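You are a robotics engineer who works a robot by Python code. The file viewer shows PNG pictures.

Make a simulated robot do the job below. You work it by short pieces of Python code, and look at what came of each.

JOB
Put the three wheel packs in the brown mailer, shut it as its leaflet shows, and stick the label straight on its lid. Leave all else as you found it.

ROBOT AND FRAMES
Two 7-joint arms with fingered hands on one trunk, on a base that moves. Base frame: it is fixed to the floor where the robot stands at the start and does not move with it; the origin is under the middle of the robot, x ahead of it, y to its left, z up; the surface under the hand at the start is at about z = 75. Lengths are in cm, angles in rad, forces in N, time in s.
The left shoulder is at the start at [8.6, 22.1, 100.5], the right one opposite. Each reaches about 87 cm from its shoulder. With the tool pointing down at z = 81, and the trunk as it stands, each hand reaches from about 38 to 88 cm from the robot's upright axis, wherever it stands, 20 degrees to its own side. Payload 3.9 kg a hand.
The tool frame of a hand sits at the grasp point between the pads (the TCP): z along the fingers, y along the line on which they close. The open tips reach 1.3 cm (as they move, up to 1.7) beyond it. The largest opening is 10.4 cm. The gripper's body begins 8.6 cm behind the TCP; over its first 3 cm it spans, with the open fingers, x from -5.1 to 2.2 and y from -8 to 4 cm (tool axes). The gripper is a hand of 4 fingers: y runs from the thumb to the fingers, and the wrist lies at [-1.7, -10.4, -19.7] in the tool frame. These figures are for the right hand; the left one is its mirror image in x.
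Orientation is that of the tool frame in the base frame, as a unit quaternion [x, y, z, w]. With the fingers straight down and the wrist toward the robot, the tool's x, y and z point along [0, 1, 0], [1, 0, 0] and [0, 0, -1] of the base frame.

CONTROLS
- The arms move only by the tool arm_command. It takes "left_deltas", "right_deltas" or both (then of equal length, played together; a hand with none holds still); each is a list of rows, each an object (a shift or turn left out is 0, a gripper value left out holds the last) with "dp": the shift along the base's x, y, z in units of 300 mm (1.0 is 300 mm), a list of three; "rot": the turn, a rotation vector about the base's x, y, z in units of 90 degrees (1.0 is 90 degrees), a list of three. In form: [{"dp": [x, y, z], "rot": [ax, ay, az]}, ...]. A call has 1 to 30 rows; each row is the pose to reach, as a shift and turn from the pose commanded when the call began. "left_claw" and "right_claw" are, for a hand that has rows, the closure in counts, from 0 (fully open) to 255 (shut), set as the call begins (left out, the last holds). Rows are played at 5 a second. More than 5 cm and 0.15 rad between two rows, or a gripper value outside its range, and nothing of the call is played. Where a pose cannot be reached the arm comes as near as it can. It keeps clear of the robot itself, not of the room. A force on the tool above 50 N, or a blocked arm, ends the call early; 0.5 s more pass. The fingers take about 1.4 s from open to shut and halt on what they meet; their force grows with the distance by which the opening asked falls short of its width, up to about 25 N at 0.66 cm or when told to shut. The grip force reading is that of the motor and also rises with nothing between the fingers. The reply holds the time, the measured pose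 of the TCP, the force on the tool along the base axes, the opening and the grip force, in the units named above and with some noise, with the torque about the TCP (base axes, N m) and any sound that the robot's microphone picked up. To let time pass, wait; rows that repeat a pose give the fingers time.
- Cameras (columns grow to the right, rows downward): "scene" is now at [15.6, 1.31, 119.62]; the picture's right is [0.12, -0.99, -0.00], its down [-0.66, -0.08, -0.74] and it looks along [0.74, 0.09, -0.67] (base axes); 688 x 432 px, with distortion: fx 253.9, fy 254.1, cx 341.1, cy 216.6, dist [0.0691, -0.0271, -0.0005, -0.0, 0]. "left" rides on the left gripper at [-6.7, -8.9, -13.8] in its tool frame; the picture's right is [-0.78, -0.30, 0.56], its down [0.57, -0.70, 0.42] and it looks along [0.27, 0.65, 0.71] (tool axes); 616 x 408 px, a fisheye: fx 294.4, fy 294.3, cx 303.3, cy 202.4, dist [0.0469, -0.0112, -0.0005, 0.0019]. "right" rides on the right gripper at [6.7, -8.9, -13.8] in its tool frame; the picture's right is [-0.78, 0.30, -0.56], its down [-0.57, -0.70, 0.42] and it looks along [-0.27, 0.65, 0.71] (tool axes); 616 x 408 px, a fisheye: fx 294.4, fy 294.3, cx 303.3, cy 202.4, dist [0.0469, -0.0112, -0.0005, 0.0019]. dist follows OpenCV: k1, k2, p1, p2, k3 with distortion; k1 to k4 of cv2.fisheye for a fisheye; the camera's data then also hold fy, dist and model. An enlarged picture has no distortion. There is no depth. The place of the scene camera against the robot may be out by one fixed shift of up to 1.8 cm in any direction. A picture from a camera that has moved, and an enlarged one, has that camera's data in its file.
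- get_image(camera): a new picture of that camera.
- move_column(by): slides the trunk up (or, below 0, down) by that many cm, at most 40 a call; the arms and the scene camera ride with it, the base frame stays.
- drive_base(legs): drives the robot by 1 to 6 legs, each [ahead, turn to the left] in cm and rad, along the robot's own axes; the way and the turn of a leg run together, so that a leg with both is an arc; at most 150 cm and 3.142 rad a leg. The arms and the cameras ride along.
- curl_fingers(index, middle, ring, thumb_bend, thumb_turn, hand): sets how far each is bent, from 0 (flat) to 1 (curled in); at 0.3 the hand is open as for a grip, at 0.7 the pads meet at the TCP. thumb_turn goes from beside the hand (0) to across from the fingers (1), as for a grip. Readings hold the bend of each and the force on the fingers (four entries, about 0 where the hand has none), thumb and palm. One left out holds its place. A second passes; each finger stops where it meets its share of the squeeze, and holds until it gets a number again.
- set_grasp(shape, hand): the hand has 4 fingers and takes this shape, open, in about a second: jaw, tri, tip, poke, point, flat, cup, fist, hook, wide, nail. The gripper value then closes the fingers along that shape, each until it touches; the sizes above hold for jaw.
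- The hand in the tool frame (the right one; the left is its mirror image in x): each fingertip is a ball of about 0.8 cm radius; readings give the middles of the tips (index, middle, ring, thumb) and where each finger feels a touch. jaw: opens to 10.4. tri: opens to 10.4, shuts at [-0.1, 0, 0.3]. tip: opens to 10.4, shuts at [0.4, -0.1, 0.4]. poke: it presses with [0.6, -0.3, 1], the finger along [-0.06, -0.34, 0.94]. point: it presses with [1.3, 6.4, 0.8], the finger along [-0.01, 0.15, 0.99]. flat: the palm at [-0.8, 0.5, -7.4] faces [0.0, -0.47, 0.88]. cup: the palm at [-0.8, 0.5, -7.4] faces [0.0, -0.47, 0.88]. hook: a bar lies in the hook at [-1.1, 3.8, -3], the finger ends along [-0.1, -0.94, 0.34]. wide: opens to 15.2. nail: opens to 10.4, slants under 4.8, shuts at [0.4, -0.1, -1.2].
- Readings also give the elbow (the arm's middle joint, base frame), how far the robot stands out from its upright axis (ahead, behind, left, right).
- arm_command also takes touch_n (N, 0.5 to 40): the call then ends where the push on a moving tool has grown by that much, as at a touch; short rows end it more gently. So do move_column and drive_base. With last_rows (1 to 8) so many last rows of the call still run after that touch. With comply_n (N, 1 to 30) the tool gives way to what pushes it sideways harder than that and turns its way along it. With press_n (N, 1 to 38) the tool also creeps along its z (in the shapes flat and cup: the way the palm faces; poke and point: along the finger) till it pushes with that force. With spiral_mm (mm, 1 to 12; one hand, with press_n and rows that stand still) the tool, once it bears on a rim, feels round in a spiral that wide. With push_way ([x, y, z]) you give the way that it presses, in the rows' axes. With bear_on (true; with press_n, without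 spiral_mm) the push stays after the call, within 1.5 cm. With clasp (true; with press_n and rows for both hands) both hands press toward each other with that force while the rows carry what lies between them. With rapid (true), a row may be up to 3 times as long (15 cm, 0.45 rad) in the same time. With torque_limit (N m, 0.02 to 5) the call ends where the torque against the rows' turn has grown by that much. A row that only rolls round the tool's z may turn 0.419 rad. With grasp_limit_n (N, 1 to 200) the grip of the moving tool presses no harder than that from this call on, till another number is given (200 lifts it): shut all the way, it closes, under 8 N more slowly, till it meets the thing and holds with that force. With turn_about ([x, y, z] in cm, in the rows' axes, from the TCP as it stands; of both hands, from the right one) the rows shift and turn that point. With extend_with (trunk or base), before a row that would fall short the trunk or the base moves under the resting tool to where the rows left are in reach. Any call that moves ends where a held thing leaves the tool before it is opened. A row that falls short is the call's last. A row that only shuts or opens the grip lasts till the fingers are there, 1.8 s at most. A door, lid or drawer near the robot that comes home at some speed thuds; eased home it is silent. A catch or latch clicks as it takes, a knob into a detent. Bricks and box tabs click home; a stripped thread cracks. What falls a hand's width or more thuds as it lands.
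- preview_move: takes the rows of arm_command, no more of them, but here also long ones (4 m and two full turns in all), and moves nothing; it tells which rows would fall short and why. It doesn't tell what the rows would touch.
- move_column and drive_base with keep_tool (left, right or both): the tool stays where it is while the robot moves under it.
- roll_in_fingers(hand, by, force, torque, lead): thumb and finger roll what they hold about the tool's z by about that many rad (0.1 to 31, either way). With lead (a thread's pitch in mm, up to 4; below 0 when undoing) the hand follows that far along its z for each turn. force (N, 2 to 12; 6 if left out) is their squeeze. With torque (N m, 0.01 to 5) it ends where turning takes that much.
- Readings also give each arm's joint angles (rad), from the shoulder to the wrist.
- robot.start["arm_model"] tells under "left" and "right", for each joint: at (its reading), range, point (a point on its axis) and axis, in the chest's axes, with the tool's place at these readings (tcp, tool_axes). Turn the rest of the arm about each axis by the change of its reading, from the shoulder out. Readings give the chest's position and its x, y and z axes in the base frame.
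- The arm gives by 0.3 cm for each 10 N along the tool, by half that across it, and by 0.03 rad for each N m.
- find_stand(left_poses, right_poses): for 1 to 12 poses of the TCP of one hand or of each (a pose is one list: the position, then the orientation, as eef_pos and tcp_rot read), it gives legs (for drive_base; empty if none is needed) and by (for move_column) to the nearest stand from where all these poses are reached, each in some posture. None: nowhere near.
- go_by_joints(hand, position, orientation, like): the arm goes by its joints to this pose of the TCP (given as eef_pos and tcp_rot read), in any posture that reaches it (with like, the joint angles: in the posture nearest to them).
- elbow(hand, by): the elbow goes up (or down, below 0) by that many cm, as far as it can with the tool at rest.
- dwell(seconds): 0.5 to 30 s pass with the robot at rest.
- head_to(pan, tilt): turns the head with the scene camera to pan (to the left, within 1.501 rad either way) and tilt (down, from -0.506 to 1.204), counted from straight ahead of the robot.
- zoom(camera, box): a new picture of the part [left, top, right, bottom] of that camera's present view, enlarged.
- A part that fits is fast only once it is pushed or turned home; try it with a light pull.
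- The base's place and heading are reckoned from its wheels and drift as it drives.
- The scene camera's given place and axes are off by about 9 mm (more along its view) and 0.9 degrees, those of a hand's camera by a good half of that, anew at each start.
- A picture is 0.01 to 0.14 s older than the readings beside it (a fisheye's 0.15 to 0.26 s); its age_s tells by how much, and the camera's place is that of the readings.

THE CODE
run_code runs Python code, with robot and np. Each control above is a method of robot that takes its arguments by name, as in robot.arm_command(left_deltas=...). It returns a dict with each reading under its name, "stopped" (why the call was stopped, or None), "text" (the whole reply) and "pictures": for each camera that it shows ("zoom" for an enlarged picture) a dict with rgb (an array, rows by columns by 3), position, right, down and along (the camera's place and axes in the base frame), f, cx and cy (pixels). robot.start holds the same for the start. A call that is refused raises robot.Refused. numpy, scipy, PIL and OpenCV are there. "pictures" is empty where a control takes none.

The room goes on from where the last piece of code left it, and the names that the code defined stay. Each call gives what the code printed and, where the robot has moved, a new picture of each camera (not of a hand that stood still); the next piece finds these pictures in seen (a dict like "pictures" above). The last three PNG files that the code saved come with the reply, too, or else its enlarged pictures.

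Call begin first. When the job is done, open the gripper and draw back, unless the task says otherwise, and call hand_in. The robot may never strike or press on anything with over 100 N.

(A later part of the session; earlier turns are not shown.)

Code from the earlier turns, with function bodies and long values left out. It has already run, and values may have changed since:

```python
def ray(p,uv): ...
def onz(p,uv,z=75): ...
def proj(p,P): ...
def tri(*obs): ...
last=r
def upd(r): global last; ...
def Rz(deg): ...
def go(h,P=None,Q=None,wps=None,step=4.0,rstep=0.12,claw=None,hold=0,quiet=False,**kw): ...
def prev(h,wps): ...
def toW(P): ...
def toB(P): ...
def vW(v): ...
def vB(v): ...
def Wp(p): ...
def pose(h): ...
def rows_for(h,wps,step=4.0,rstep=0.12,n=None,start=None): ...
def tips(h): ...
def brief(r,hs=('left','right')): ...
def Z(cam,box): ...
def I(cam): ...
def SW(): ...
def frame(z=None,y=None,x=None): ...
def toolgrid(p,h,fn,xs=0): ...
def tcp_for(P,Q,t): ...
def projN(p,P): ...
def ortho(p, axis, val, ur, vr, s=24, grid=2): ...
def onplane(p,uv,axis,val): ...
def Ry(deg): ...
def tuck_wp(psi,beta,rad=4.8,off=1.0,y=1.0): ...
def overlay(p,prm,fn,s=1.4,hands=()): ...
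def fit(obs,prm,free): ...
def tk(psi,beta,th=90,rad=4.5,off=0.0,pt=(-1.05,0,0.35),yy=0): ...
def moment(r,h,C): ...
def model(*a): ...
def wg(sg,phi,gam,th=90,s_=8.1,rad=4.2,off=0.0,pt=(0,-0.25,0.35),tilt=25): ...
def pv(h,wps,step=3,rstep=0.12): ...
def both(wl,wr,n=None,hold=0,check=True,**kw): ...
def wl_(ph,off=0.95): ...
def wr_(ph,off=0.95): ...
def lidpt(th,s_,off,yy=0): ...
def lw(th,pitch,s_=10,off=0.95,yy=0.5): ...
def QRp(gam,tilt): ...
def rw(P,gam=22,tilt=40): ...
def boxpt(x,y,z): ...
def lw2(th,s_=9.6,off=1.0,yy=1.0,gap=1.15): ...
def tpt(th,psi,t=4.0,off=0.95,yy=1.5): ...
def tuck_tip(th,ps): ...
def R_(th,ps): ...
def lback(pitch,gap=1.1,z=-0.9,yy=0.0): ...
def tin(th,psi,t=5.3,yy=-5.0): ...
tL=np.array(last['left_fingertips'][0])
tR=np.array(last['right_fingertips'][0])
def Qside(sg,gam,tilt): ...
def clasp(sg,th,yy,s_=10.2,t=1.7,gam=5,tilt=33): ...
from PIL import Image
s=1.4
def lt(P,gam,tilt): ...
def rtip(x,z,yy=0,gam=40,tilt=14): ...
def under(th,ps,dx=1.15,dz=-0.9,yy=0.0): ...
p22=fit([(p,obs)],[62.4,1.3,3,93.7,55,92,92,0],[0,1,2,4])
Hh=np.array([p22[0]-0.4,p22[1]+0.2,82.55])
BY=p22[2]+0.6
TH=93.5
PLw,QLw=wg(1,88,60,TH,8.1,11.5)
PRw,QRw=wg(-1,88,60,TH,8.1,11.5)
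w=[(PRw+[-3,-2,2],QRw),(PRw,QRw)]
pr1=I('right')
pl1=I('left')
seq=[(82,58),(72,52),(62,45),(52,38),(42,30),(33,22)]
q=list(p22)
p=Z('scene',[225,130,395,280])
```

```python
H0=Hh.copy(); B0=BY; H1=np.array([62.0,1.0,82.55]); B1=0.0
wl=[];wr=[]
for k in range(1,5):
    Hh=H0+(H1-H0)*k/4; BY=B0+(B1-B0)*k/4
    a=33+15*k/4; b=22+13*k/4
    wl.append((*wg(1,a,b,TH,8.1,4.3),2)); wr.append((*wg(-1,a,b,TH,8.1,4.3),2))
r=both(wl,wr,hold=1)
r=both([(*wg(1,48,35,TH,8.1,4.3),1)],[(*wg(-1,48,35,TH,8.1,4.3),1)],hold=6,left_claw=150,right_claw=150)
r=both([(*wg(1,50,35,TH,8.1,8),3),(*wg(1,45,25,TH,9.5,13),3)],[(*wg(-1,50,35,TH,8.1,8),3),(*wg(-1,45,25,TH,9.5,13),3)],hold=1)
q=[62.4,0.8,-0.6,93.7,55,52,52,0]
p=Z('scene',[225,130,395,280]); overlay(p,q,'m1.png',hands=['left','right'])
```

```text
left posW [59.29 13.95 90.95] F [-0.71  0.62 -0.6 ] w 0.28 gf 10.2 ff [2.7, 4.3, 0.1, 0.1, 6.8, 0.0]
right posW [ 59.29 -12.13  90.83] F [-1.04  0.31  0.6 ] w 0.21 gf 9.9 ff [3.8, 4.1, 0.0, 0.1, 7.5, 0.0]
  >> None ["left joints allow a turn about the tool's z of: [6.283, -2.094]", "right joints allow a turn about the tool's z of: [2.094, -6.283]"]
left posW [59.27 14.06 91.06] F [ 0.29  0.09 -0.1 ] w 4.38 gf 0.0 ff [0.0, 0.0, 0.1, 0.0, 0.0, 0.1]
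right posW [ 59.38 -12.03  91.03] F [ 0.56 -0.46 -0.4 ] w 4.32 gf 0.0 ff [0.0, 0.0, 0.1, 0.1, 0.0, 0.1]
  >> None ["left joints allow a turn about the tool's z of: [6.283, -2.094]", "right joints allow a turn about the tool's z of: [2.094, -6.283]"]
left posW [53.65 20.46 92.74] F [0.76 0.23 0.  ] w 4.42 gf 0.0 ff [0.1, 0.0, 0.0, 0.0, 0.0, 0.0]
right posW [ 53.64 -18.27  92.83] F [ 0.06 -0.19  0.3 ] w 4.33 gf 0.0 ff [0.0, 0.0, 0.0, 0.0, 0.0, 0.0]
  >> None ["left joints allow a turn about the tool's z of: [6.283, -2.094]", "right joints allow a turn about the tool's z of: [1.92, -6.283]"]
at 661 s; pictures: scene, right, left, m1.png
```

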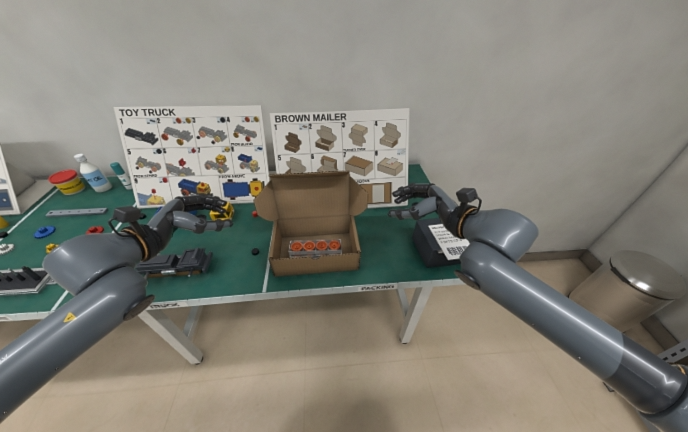

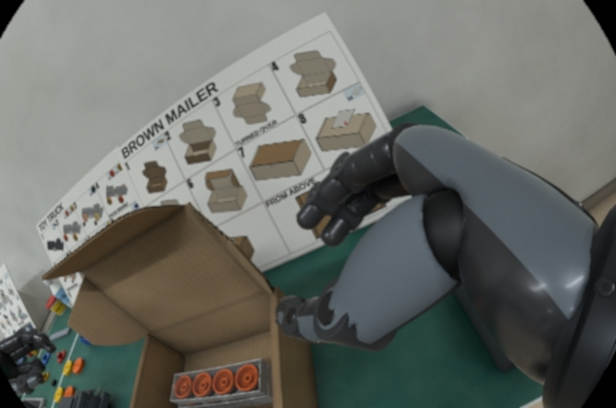

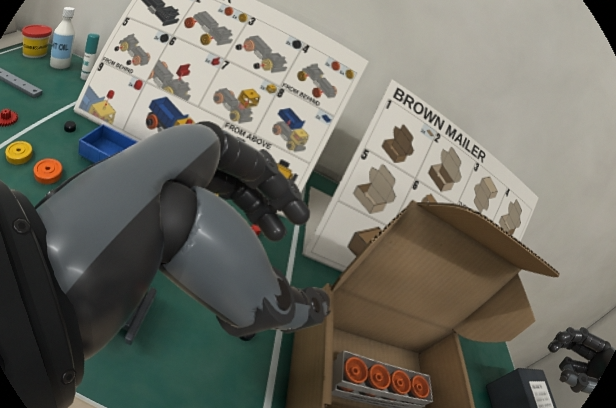

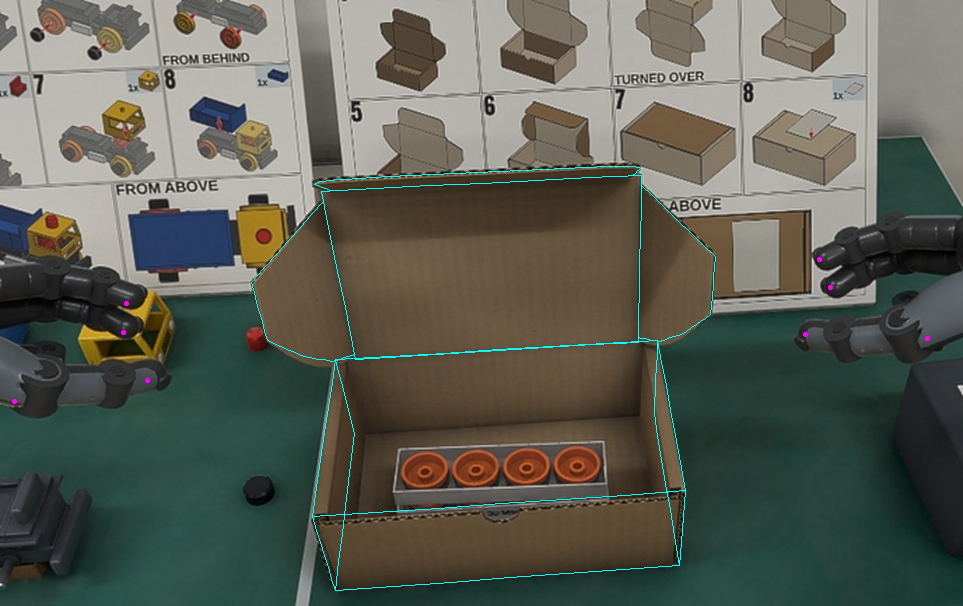

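```python
r=upd(robot.set_grasp(shape='point',hand='left')); r=upd(robot.set_grasp(shape='point',hand='right'))
print(last['left_fingertips'][0],last['right_fingertips'][0])
def wp(sg,th,phi,t,s_=10.4,off=0.97,gam=3,tilt=33):
    f=np.radians(phi); y=9.75+t*np.cos(f)+off*np.sin(f); d=t*np.sin(f)-off*np.cos(f)
    Q=Rz(BY)*Qside(sg,gam,tilt); return (tcp_for(lidpt(th,s_,-d,sg*y),Q,tL if sg>0 else tR),Q)
def out(w,sg,dy,dx=0): return (w[0]+[dx,sg*dy,0],w[1])
TH=93.5
wl=[out(wp(1,TH,52,2.7),1,6,0.3),out(wp(1,TH,52,2.7),1,1.0,0.3)]; wr=[out(wp(-1,TH,52,2.7),-1,6,0.3),out(wp(-1,TH,52,2.7),-1,1.0,0.3)]
r=both(wl,wr,hold=1)
p=Z('scene',[225,130,395,280]); overlay(p,q,'m1.png',hands=['left','right'])
print(tips('left')[0]-Hh,tips('right')[0]-Hh)
```

```text
[-1.37, 6.31, 0.06] [1.32, 6.4, -0.11]
left posW [55.01 14.32 91.86] F [-0.5   0.27  0.4 ] w 9.62 gf 0.1 ff [0.0, 0.1, 0.1, 0.1, 0.0, 0.0]
right posW [ 55.1  -12.6   91.98] F [-0.11  0.7   0.2 ] w 9.6 gf 0.0 ff [0.0, 0.0, 0.0, 0.0, 0.0, 0.0]
  >> None ["left joints allow a turn about the tool's z of: [0.0, -2.967]", "right joints allow a turn about the tool's z of: [2.967, -0.175]"]
[-0.65 12.91 10.43] [ -0.62 -13.22  10.52]
at 666 s; pictures: scene, right, left, m1.png
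```

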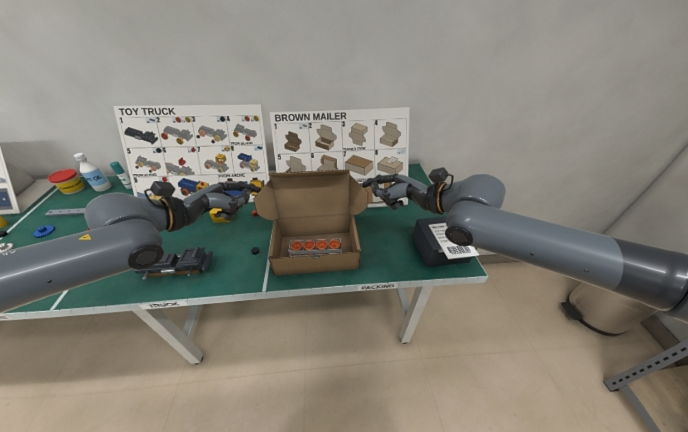

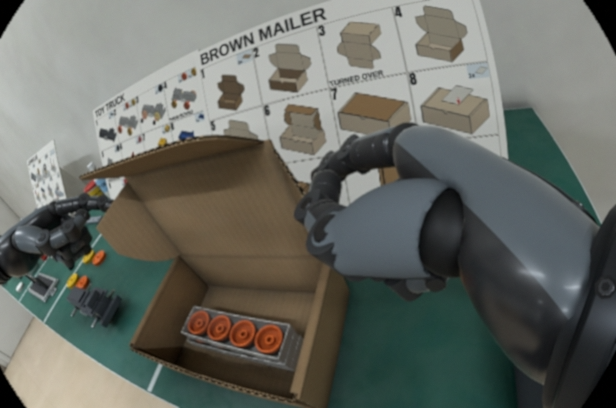

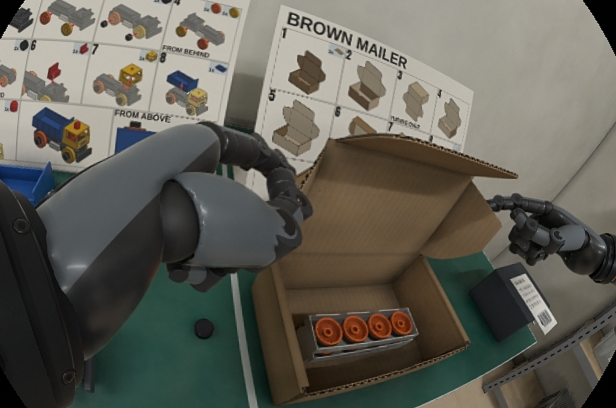

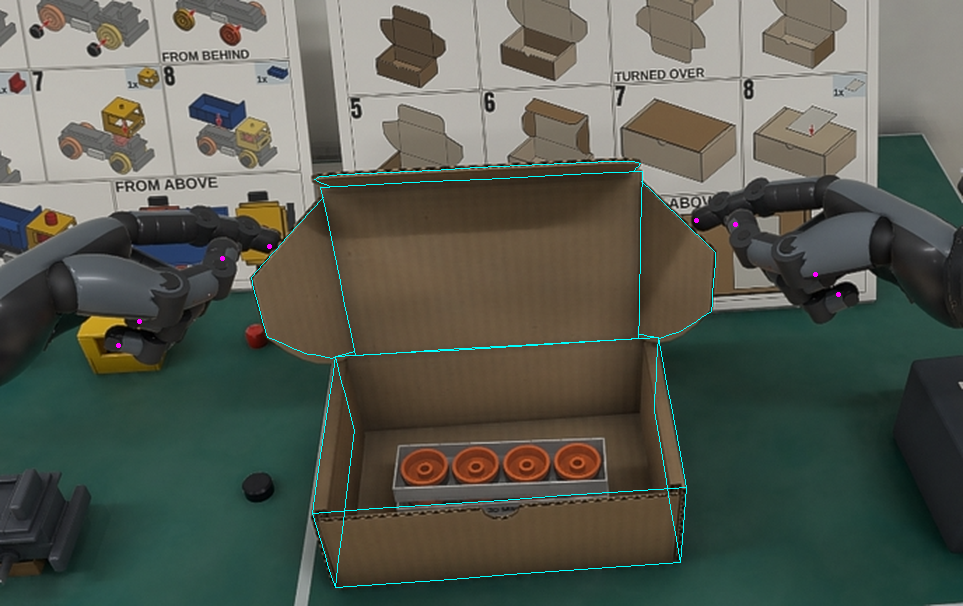

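```python
seq=[(52,2.7),(62,2.56),(72,2.42),(82,2.28)]
r=both([(*wp(1,TH,a,t),2) for a,t in seq],[(*wp(-1,TH,a,t),2) for a,t in seq],hold=3)
q=[62.4,0.8,-0.6,93.5,55,82,82,0]
p=Z('scene',[225,130,395,280]); overlay(p,q,'m1.png',hands=['left','right'])
print(tips('left')[0]-Hh,tips('right')[0]-Hh)
```

```text
left posW [54.14 12.58 91.97] F [0.81 0.77 0.1 ] w 9.62 gf 0.0 ff [1.1, 0.1, 0.0, 0.1, 0.0, 0.0]
right posW [ 54.22 -10.4   91.77] F [-1.08 -1.27  0.6 ] w 9.6 gf 0.0 ff [0.8, 0.0, 0.0, 0.0, 0.0, 0.0]
  >> None ["left joints allow a turn about the tool's z of: [0.175, -2.967]", "right joints allow a turn about the tool's z of: [2.793, -0.175]"]
[-1.54 11.35 10.54] [ -1.51 -11.    10.24]
at 669 s; pictures: scene, right, left, m1.png
```

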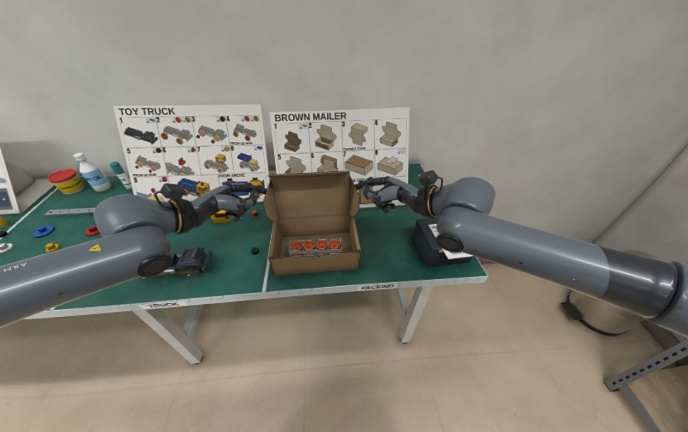

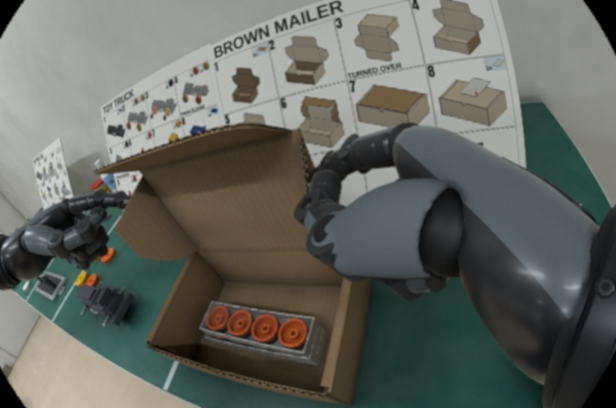

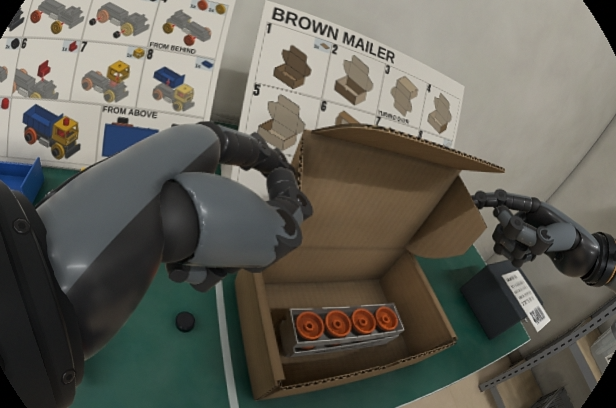

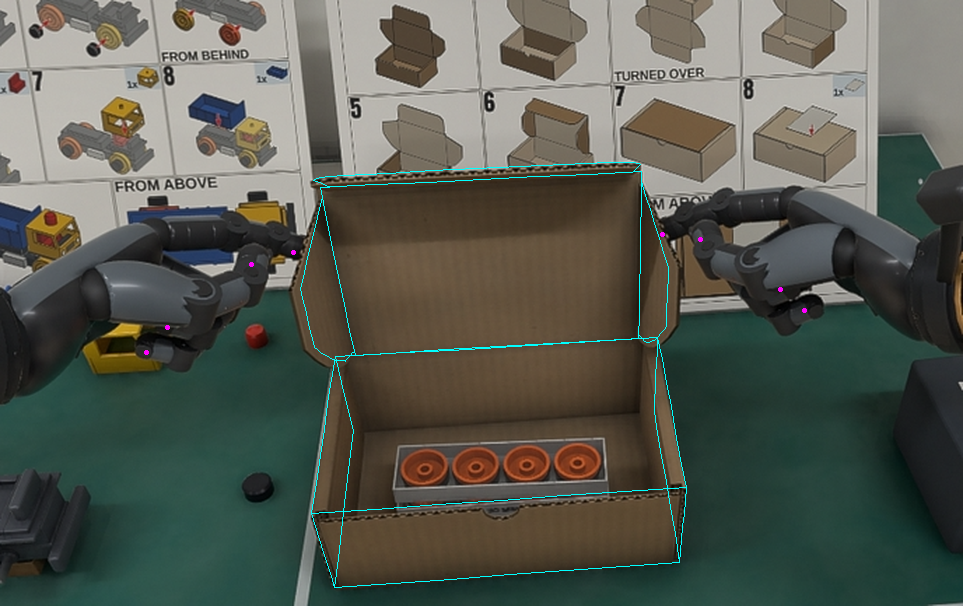

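```python
def cl(sg,th,y,d=2.15,s_=10.4,gam=3,tilt=33):
    Q=Rz(BY)*Qside(sg,gam,tilt); return (tcp_for(lidpt(th,s_,-d,sg*y),Q,tL if sg>0 else tR),Q)
seq=[(93.5,10.75),(93.5,10.55),(86,10.55),(79,10.55),(72,10.55)]
r=both([(*cl(1,a,y),2) for a,y in seq],[(*cl(-1,a,y),2) for a,y in seq],hold=3)
q=[62.4,0.8,-0.6,72,55,90,90,0]
p=Z('scene',[235,150,385,290]); overlay(p,q,'m1.png',hands=['left','right'])
print(tips('left')[0]-Hh,tips('right')[0]-Hh)
```

```text
left posW [50.54 11.85 90.59] F [-0.41  1.34  0.6 ] w 9.62 gf 0.1 ff [2.0, 0.0, 0.0, 0.1, 0.1, 0.0]
right posW [50.45 -9.81 90.66] F [ 0.07 -2.28  1.6 ] w 9.6 gf 0.0 ff [2.6, 0.0, 0.0, 0.1, 0.1, 0.1]
  >> None ["left joints allow a turn about the tool's z of: [5.934, -2.793]", "right joints allow a turn about the tool's z of: [2.269, -6.109]"]
[-5.16 10.42  9.17] [ -5.28 -10.39   9.17]
at 672 s; pictures: scene, right, left, m1.png
```

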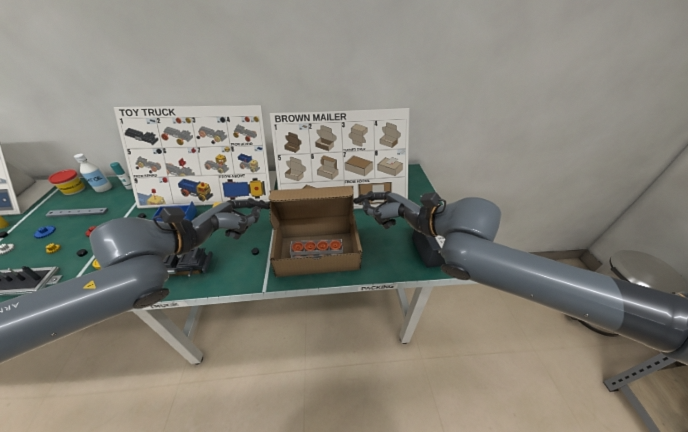

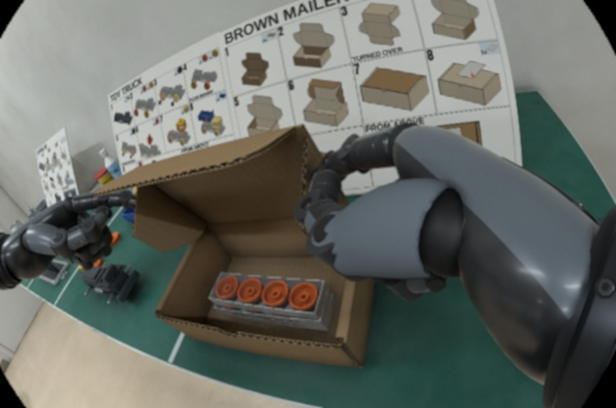

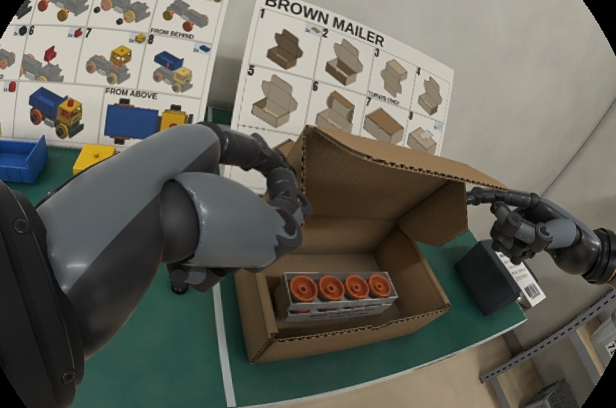

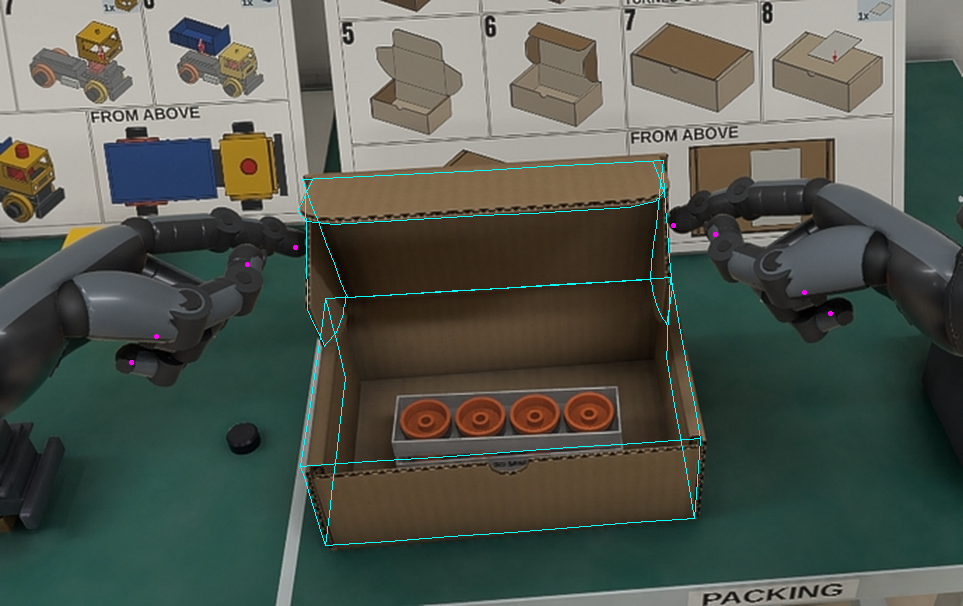

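```python
obs={'FLt':(304/s,472/s),'FRt':(707/s,441/s),'FLb':(331/s,549/s),'FRb':(700/s,518/s),'CL':(305/s,176/s),'CR':(668/s,154/s)}
p23=fit([(p,obs)],q,[0,1,2,3]); Hh=np.array([p23[0]-0.4,p23[1]+0.2,82.55]); BY=p23[2]+0.6
for h in ('left','right'):
    e=Rz(-BY).apply(tips(h)[0]-Hh); t=np.radians(p23[3]); print(h,'s',-e[0]*np.cos(t)+e[2]*np.sin(t),'d',-e[0]*np.sin(t)-e[2]*np.cos(t),'y',e[1])
overlay(p,p23,'m1.png',hands=['left','right'])
pr1=I('right'); overlay(pr1,p23,'m2.png',hands=['left'])
pl1=I('left'); overlay(pl1,p23,'m3.png',hands=['right'])
```

```text
fit [62.19, 0.62, -0.04, 74.12, 55, 90, 90, 0] rms 0.09
left s 10.147453076853713 d 2.1504917111058033 y 10.643629217201061
right s 10.238640060420263 d 2.466641069411485 y -10.164176939207415
at 672 s; pictures: m1.png, m2.png, m3.png
```

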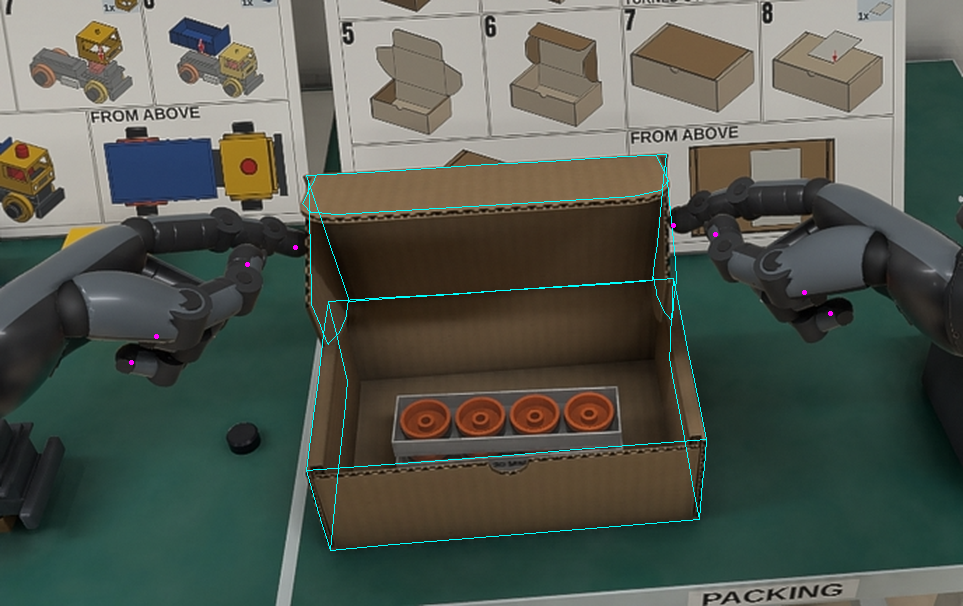

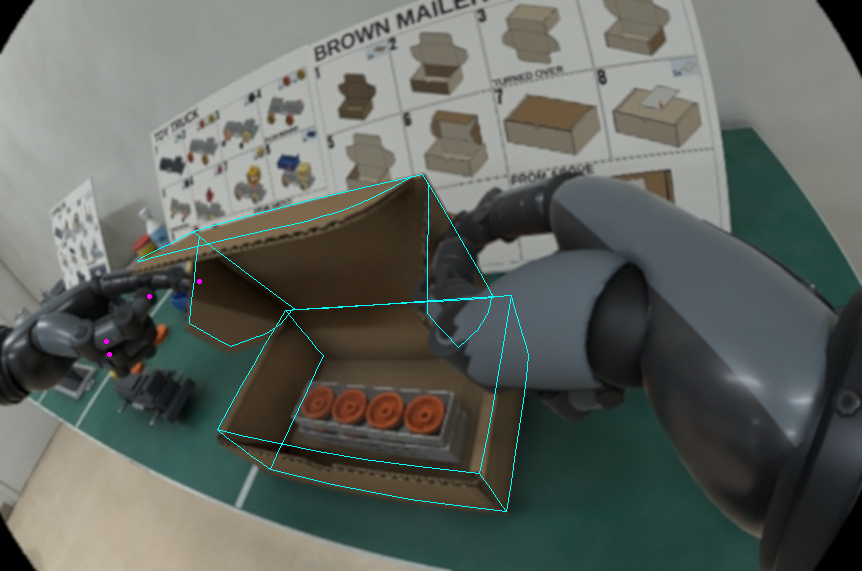

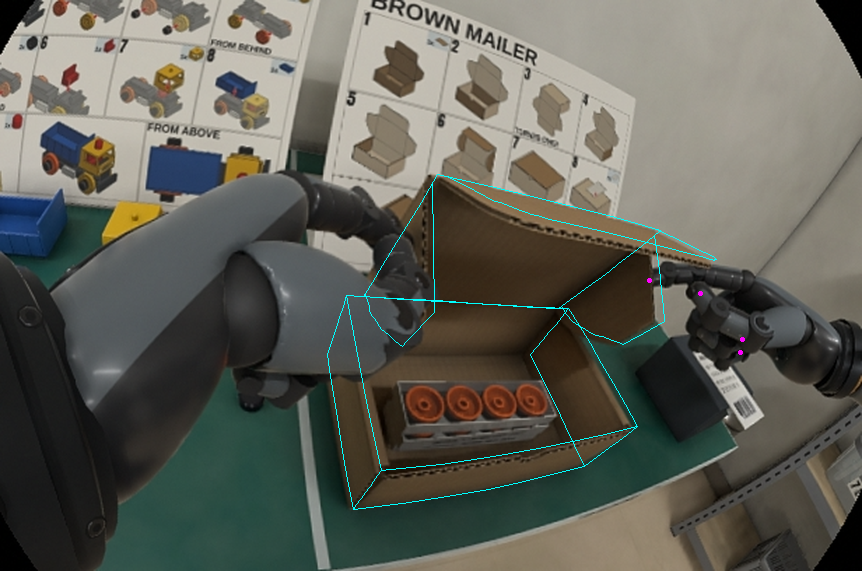

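```python
Hh=np.array([61.9,0.9,82.55]); BY=0.0
seq=[(66,10.55),(60,10.55),(55,10.55),(50,10.55),(44,10.55)]
r=both([(*cl(1,a,y),2) for a,y in seq],[(*cl(-1,a,y),2) for a,y in seq],hold=2)
q=list(p23); q[3]=46
p=Z('scene',[240,185,380,295]); overlay(p,q,'m1.png',hands=['left','right'])
print(tips('left')[0]-Hh,tips('right')[0]-Hh)
zr=Z('right',[110,120,400,380]); zl=Z('left',[220,120,510,380])
Image.fromarray(zr['rgb']).save('zr.png'); Image.fromarray(zl['rgb']).save('zl.png')
```

```text
left posW [46.39 11.89 87.1 ] F [ 0.91  1.12 -0.1 ] w 9.62 gf 0.1 ff [0.8, 0.1, 0.0, 0.1, 0.0, 0.0]
right posW [46.61 -9.94 87.15] F [ 0.85 -1.41  0.4 ] w 0.0 gf 0.1 ff [0.7, 0.0, 0.0, 0.0, 0.0, 0.1]
  >> None ["left joints allow a turn about the tool's z of: [5.934, -2.967]", "right joints allow a turn about the tool's z of: [2.793, -6.109]"]
[-9.24 10.56  5.69] [ -9.04 -10.45   5.75]
at 675 s; pictures: scene, right, left, m1.png, zr.png, zl.png
```

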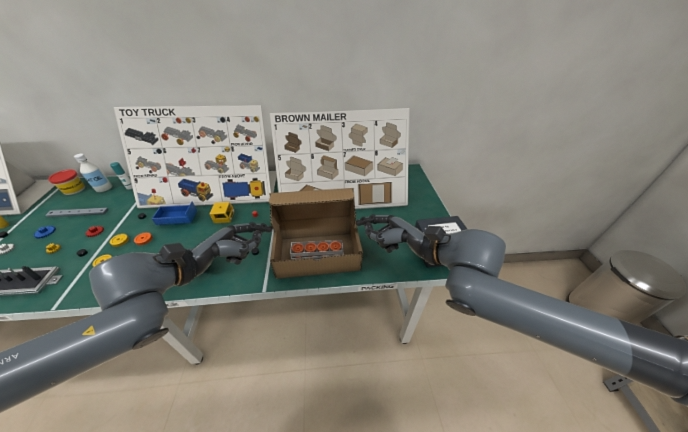

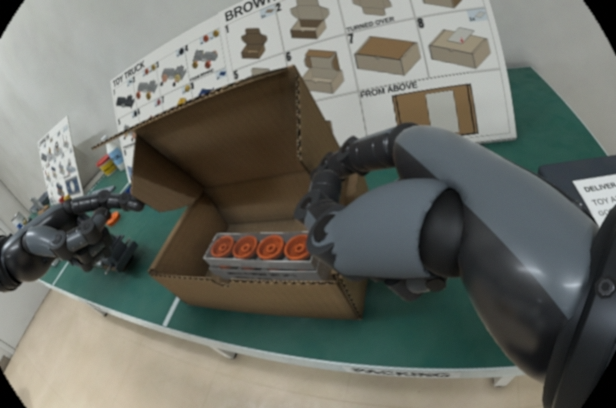

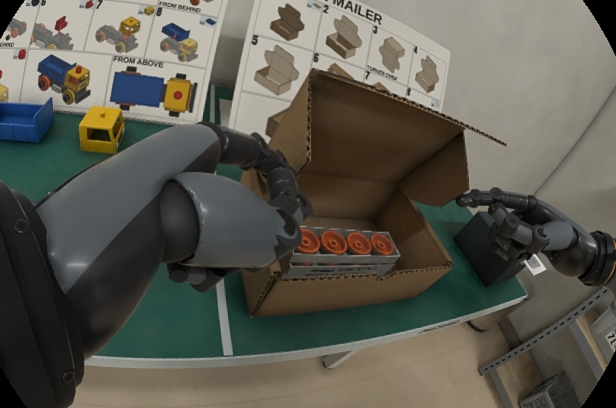

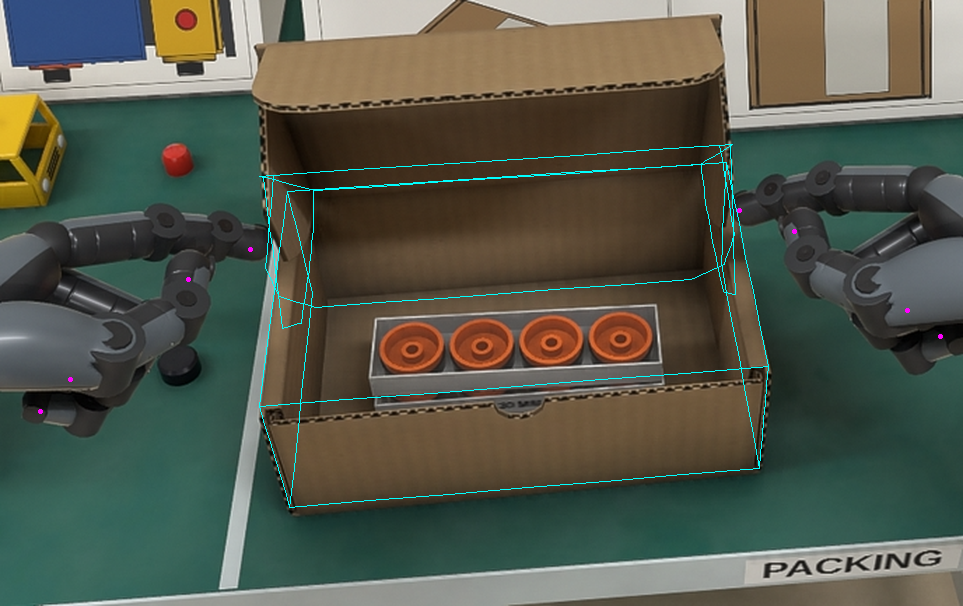

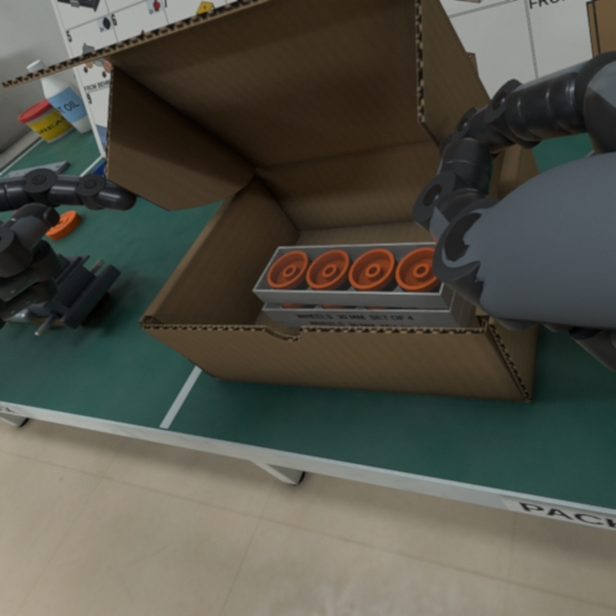

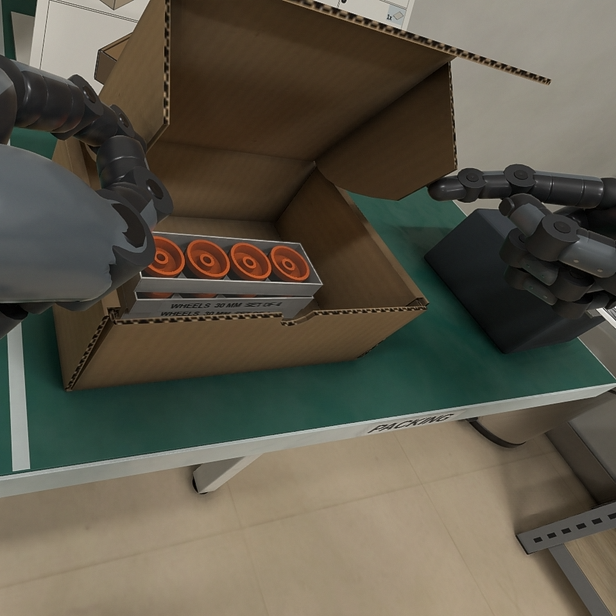

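```python
PL,QL=pose('left'); PR,QR=pose('right')
r=both([(PL+[0.8,2,0.3],QL,3),(PL+[1,5,1],QL,2),(PL+[1,9,3],QL,2)],[(PR+[0.8,-2,0.3],QR,3),(PR+[1,-5,1],QR,2),(PR+[1,-9,3],QR,2)],hold=1)
print(last['right_bend'],last['right_fingertips'])
for h in ('left','right'):
    r=upd(robot.curl_fingers(hand=h,thumb_bend=0.3,thumb_turn=1.0))
    r=upd(robot.curl_fingers(hand=h,middle=0.76))
    print(h,last[h+'_bend'],last[h+'_fingertips'])
q=list(p23); q[3]=75; q[5]=q[6]=62
p=Z('scene',[215,150,405,290]); overlay(p,q,'m1.png',hands=['left','right'])
```

```text
left posW [47.61 20.72 90.15] F [ 0.43 -0.39 -0.5 ] w 9.62 gf 0.1 ff [0.0, 0.0, 0.0, 0.0, 0.0, 0.0]
right posW [ 47.58 -19.07  90.13] F [-0.41 -0.02 -0.4 ] w 0.0 gf 0.1 ff [0.0, 0.0, 0.0, 0.0, 0.1, 0.0]
  >> None ["left joints allow a turn about the tool's z of: [5.76, -0.175]", "right joints allow a turn about the tool's z of: [2.967, -5.934]"]
[0.29, 1.0, 1.0, 1.0, 0.86] [[1.21, 6.36, 0.01], [-1.05, -0.75, -5.6], [-3.0, -0.98, -6.08], [1.93, 3.01, -2.58]]
left [0.3, 0.93, 1.0, 0.36, 0.98] [[-1.35, 6.24, 0.0], [1.13, -0.53, -4.63], [3.0, -1.03, -6.15], [-0.08, -5.57, 0.33]]
right [0.29, 0.93, 1.0, 0.36, 0.98] [[1.21, 6.36, 0.01], [-1.15, -0.51, -4.53], [-3.0, -0.98, -6.08], [-0.04, -5.74, 0.25]]
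at 682 s; pictures: scene, right, left, m1.png
```

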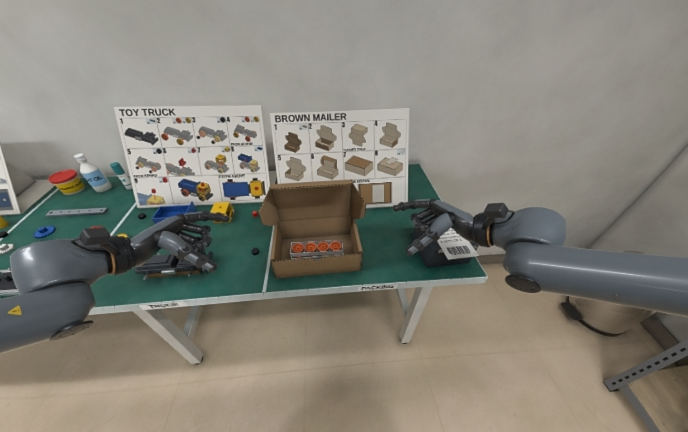

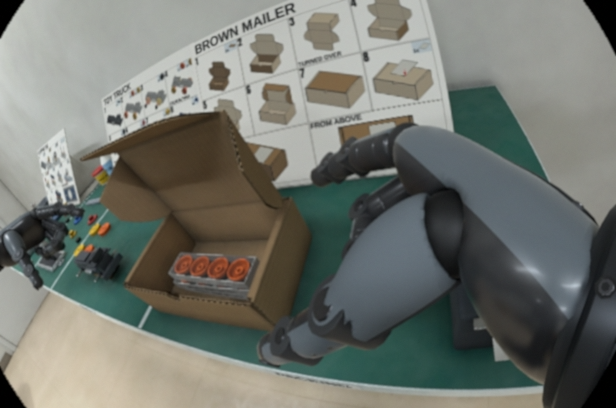

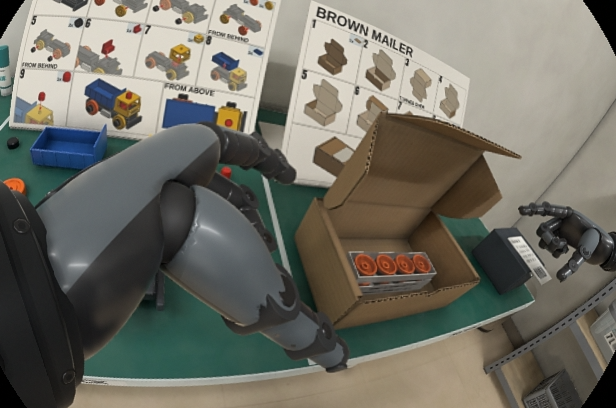

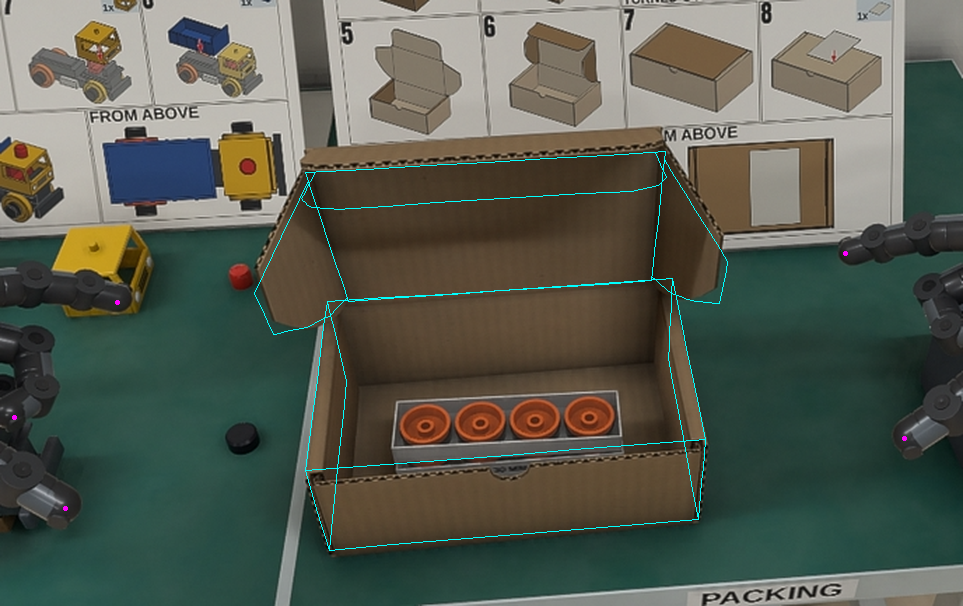

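```python
r=upd(robot.dwell(seconds=0.5))
for h in ('left','right'): print(h,last[h+'_bend'],last[h+'_fingertips'],last[h+'_finger forces'])
for h in ('left','right'):
    r=upd(robot.curl_fingers(hand=h,middle=0.7))
    print(h,last[h+'_bend'],last[h+'_fingertips'])
print(r['text'])
```

```text
left [0.3, 0.84, 1.0, 0.3, 0.98] [[-1.35, 6.24, 0.0], [1.15, -0.72, -2.68], [3.0, -1.03, -6.15], [-0.03, -5.99, 0.17]] [0.1, 0.0, 0.0, 0.1, 0.0, 0.1]
right [0.29, 0.9, 1.0, 0.35, 0.98] [[1.21, 6.36, 0.01], [-1.08, -0.55, -4.01], [-3.0, -0.98, -6.08], [0.07, -6.04, 0.08]] [0.0, 0.1, 0.0, 0.0, 0.0, 0.0]
left [0.3, 0.8, 1.0, 0.3, 0.98] [[-1.35, 6.24, 0.0], [1.11, -0.38, -1.8], [3.0, -1.03, -6.15], [-0.03, -5.99, 0.17]]
right [0.29, 0.82, 1.0, 0.35, 0.98] [[1.21, 6.36, 0.01], [-1.11, -0.53, -2.43], [-3.0, -0.98, -6.08], [0.07, -6.04, 0.08]]
t: 685.2
left_eef_pos: [59.74, 13.99, 90.12]
left_tcp_rot: [0.693, 0.539, -0.378, 0.295]
left_wrist_force: [0.2, 0.6, -0.1]
left_mean force: [-0.05, 0.02, -0.35]
left_wrist_torque: [-0.02, 0.01, 0.02]
left_gripper_width: 10.76
left_gripper_force: 0.1
left_shape: fingers
left_bend: [0.3, 0.76, 1.0, 0.3, 0.98]
left_finger forces: [0.0, 0.0, 0.1, 0.0, 0.0, 0.0]
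left_fingertips: [[-1.35, 6.24, 0.0], [1.12, -0.12, -1.0], [3.0, -1.03, -6.15], [-0.03, -5.99, 0.17]]
left_joint angles: [0.754, 1.723, -1.321, 2.147, 0.782, 0.18, 1.761]
left_elbow: [30.37, 53.42, 116.06]
right_eef_pos: [48.1, -24.0, 90.15]
right_tcp_rot: [0.717, 0.507, 0.391, -0.275]
right_wrist_force: [-0.1, -1.2, -0.1]
right_mean force: [0.14, 0.09, -0.04]
right_wrist_torque: [0.0, -0.02, 0.04]
right_gripper_width: 10.85
right_gripper_force: 0.0
right_shape: fingers
right_bend: [0.29, 0.82, 1.0, 0.35, 0.98]
right_finger forces: [0.1, 0.0, 0.0, 0.0, 0.0, 0.0]
right_fingertips: [[1.21, 6.36, 0.01], [-1.11, -0.53, -2.43], [-3.0, -0.98, -6.08], [0.07, -6.04, 0.08]]
right_joint angles: [0.744, 1.681, -1.246, 2.203, 1.061, 0.079, 1.503]
right_elbow: [1.62, -42.84, 115.45]
trunk travel left (down, up): [-56.9, 37.1]
robot x, y, heading: [2.49, 9.45, -0.299]
stands out: [61.0, 24.2, 57.8, 57.8]
chest position: [2.38, 9.58, 111.57]
chest axes: [[0.9559, -0.2936, -0.0001], [0.2936, 0.9559, 0.0], [0.0001, 0.0, 1.0]]
head pan, tilt: [-0.098, 0.749]
at 685 s; pictures: scene
```

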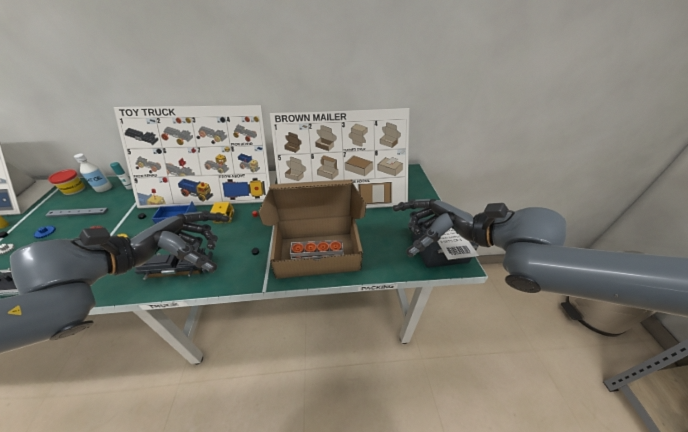

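```python
for h in ('left','right'):
    r=upd(robot.curl_fingers(hand=h,index=0.4,middle=0.76,thumb_turn=0.15,thumb_bend=0.3))
r=upd(robot.dwell(seconds=3))
for h in ('left','right'): print(h,last[h+'_bend'],last[h+'_fingertips'],last[h+'_finger forces'], np.round(tips(h)-tips(h)[0],1).tolist())
p=Z('scene',[215,150,405,290])
Image.fromarray(p['rgb']).resize((963,int(p['rgb'].shape[0]*1.4)),Image.LANCZOS).save('raw.png')
```

```text
left [0.4, 0.76, 1.0, 0.31, 0.27] [[-1.19, 4.67, 0.34], [1.12, -0.49, -0.74], [3.0, -1.03, -6.15], [-9.47, -4.55, -4.45]] [0.1, 0.0, 0.1, 0.1, 0.1, 0.1] [[0.0, 0.0, 0.0], [-5.3, 1.9, -1.4], [-6.1, 7.4, -0.0], [-9.2, -0.9, 9.5]]
right [0.4, 0.76, 1.0, 0.36, 0.43] [[1.06, 4.76, 0.39], [-1.14, -0.3, -0.73], [-3.0, -0.98, -6.08], [7.8, -5.3, -2.64]] [0.0, 0.0, 0.1, 0.0, 0.0, 0.0] [[0.0, 0.0, 0.0], [-5.1, -1.9, -1.3], [-6.1, -7.4, 0.1], [-10.0, 1.6, 7.3]]
at 691 s; pictures: scene, left, raw.png
```

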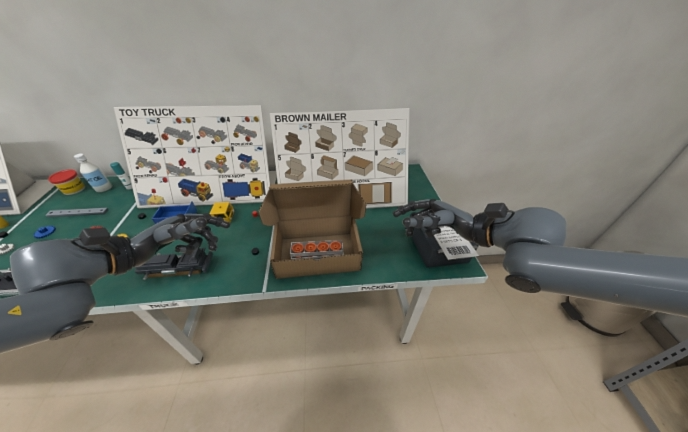

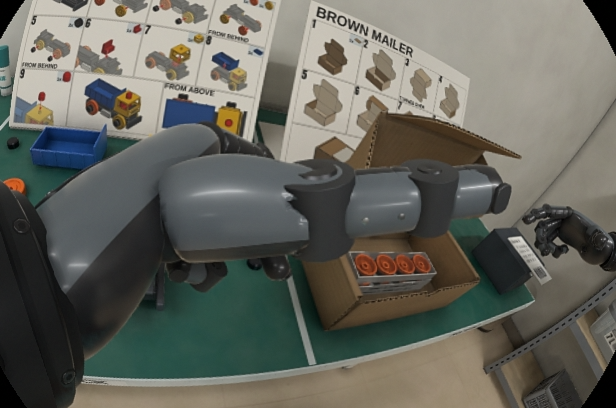

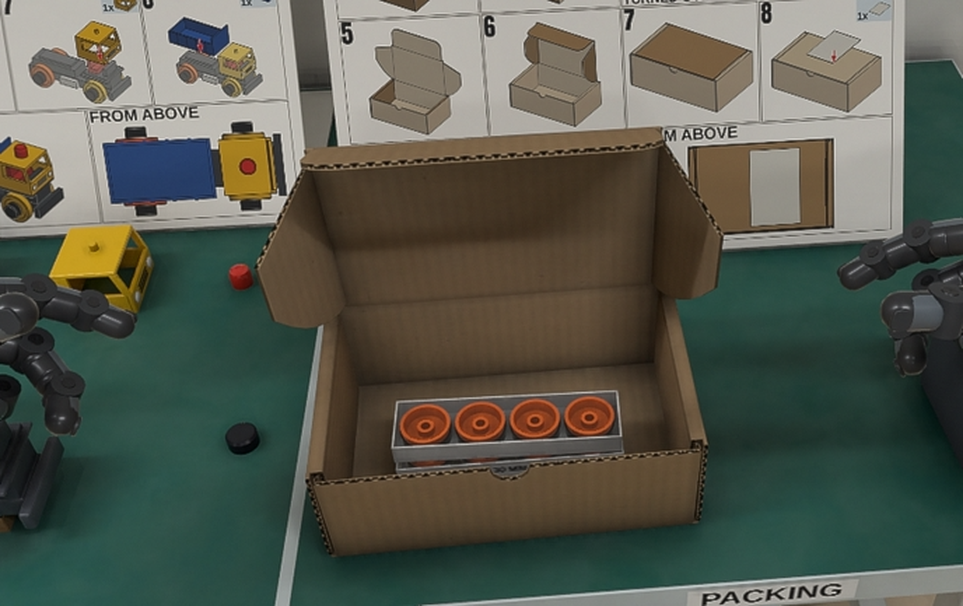

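```python
obs={'FLt':(306/s,478/s),'FRt':(708/s,446/s),'FLb':(331/s,554/s),'FRb':(700/s,522/s),'CL':(304/s,150/s),'CR':(663/s,128/s),'WL':(257/s,266/s),'WR':(724/s,234/s)}
q=[62,0.6,0,83,55,64,64,0]
p24=fit([(p,obs)],q,[0,1,2,3,5,6]); Hh=np.array([p24[0]-0.4,p24[1]+0.2,82.55]); BY=p24[2]+0.6; TH=p24[3]
r=upd(robot.dwell(seconds=4))
for h in ('left','right'): print(h,last[h+'_bend'],np.round(tips(h)-tips(h)[0],1).tolist())
def two(sg,th,si,ym,off=0.97,gam=3,tilt=33):
    h='left' if sg>0 else 'right'; Q=Rz(BY)*Qside(sg,gam,tilt)
    ti,tm=FT[h][0],FT[h][1]; dy=Rz(-BY).apply(Q.apply(tm-ti))[1]
    return (tcp_for(lidpt(th,si,off,sg*ym-dy),Q,ti),Q)
FT={h:np.array(last[h+'_fingertips']) for h in ('left','right')}
r=both([two(1,TH,8.4,19,1.3),two(1,TH,8.4,14,1.3)],[two(-1,TH,8.4,19,1.3),two(-1,TH,8.4,14,1.3)],hold=1)
p=Z('scene',[215,150,405,290]); overlay(p,p24,'m1.png',hands=['left','right'])
```

```text
fit [61.83, 0.62, 0.28, 83.81, 55, 64.22, 63.51, 0] rms 0.1
left [0.4, 0.76, 1.0, 0.36, 0.14] [[0.0, 0.0, 0.0], [-5.3, 1.9, -1.4], [-6.1, 7.4, -0.0], [-8.6, -0.0, 11.1]]
right [0.4, 0.76, 1.0, 0.35, 0.15] [[0.0, 0.0, 0.0], [-5.1, -1.9, -1.3], [-6.1, -7.4, 0.1], [-8.6, -0.1, 11.2]]
left posW [56.64 13.56 90.23] F [ 0.57 -0.14 -0.1 ] w 12.59 gf 0.1 ff [0.0, 0.0, 0.0, 0.0, 0.0, 0.0]
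right posW [ 57.33 -12.2   90.51] F [-0.37  0.52  0.7 ] w 12.57 gf 0.2 ff [0.1, 0.0, 0.0, 0.0, 0.0, 0.1]
  >> None ["left joints allow a turn about the tool's z of: [2.094, -2.967]", "right joints allow a turn about the tool's z of: [2.793, -2.094]"]
at 697 s; pictures: scene, right, left, m1.png
```

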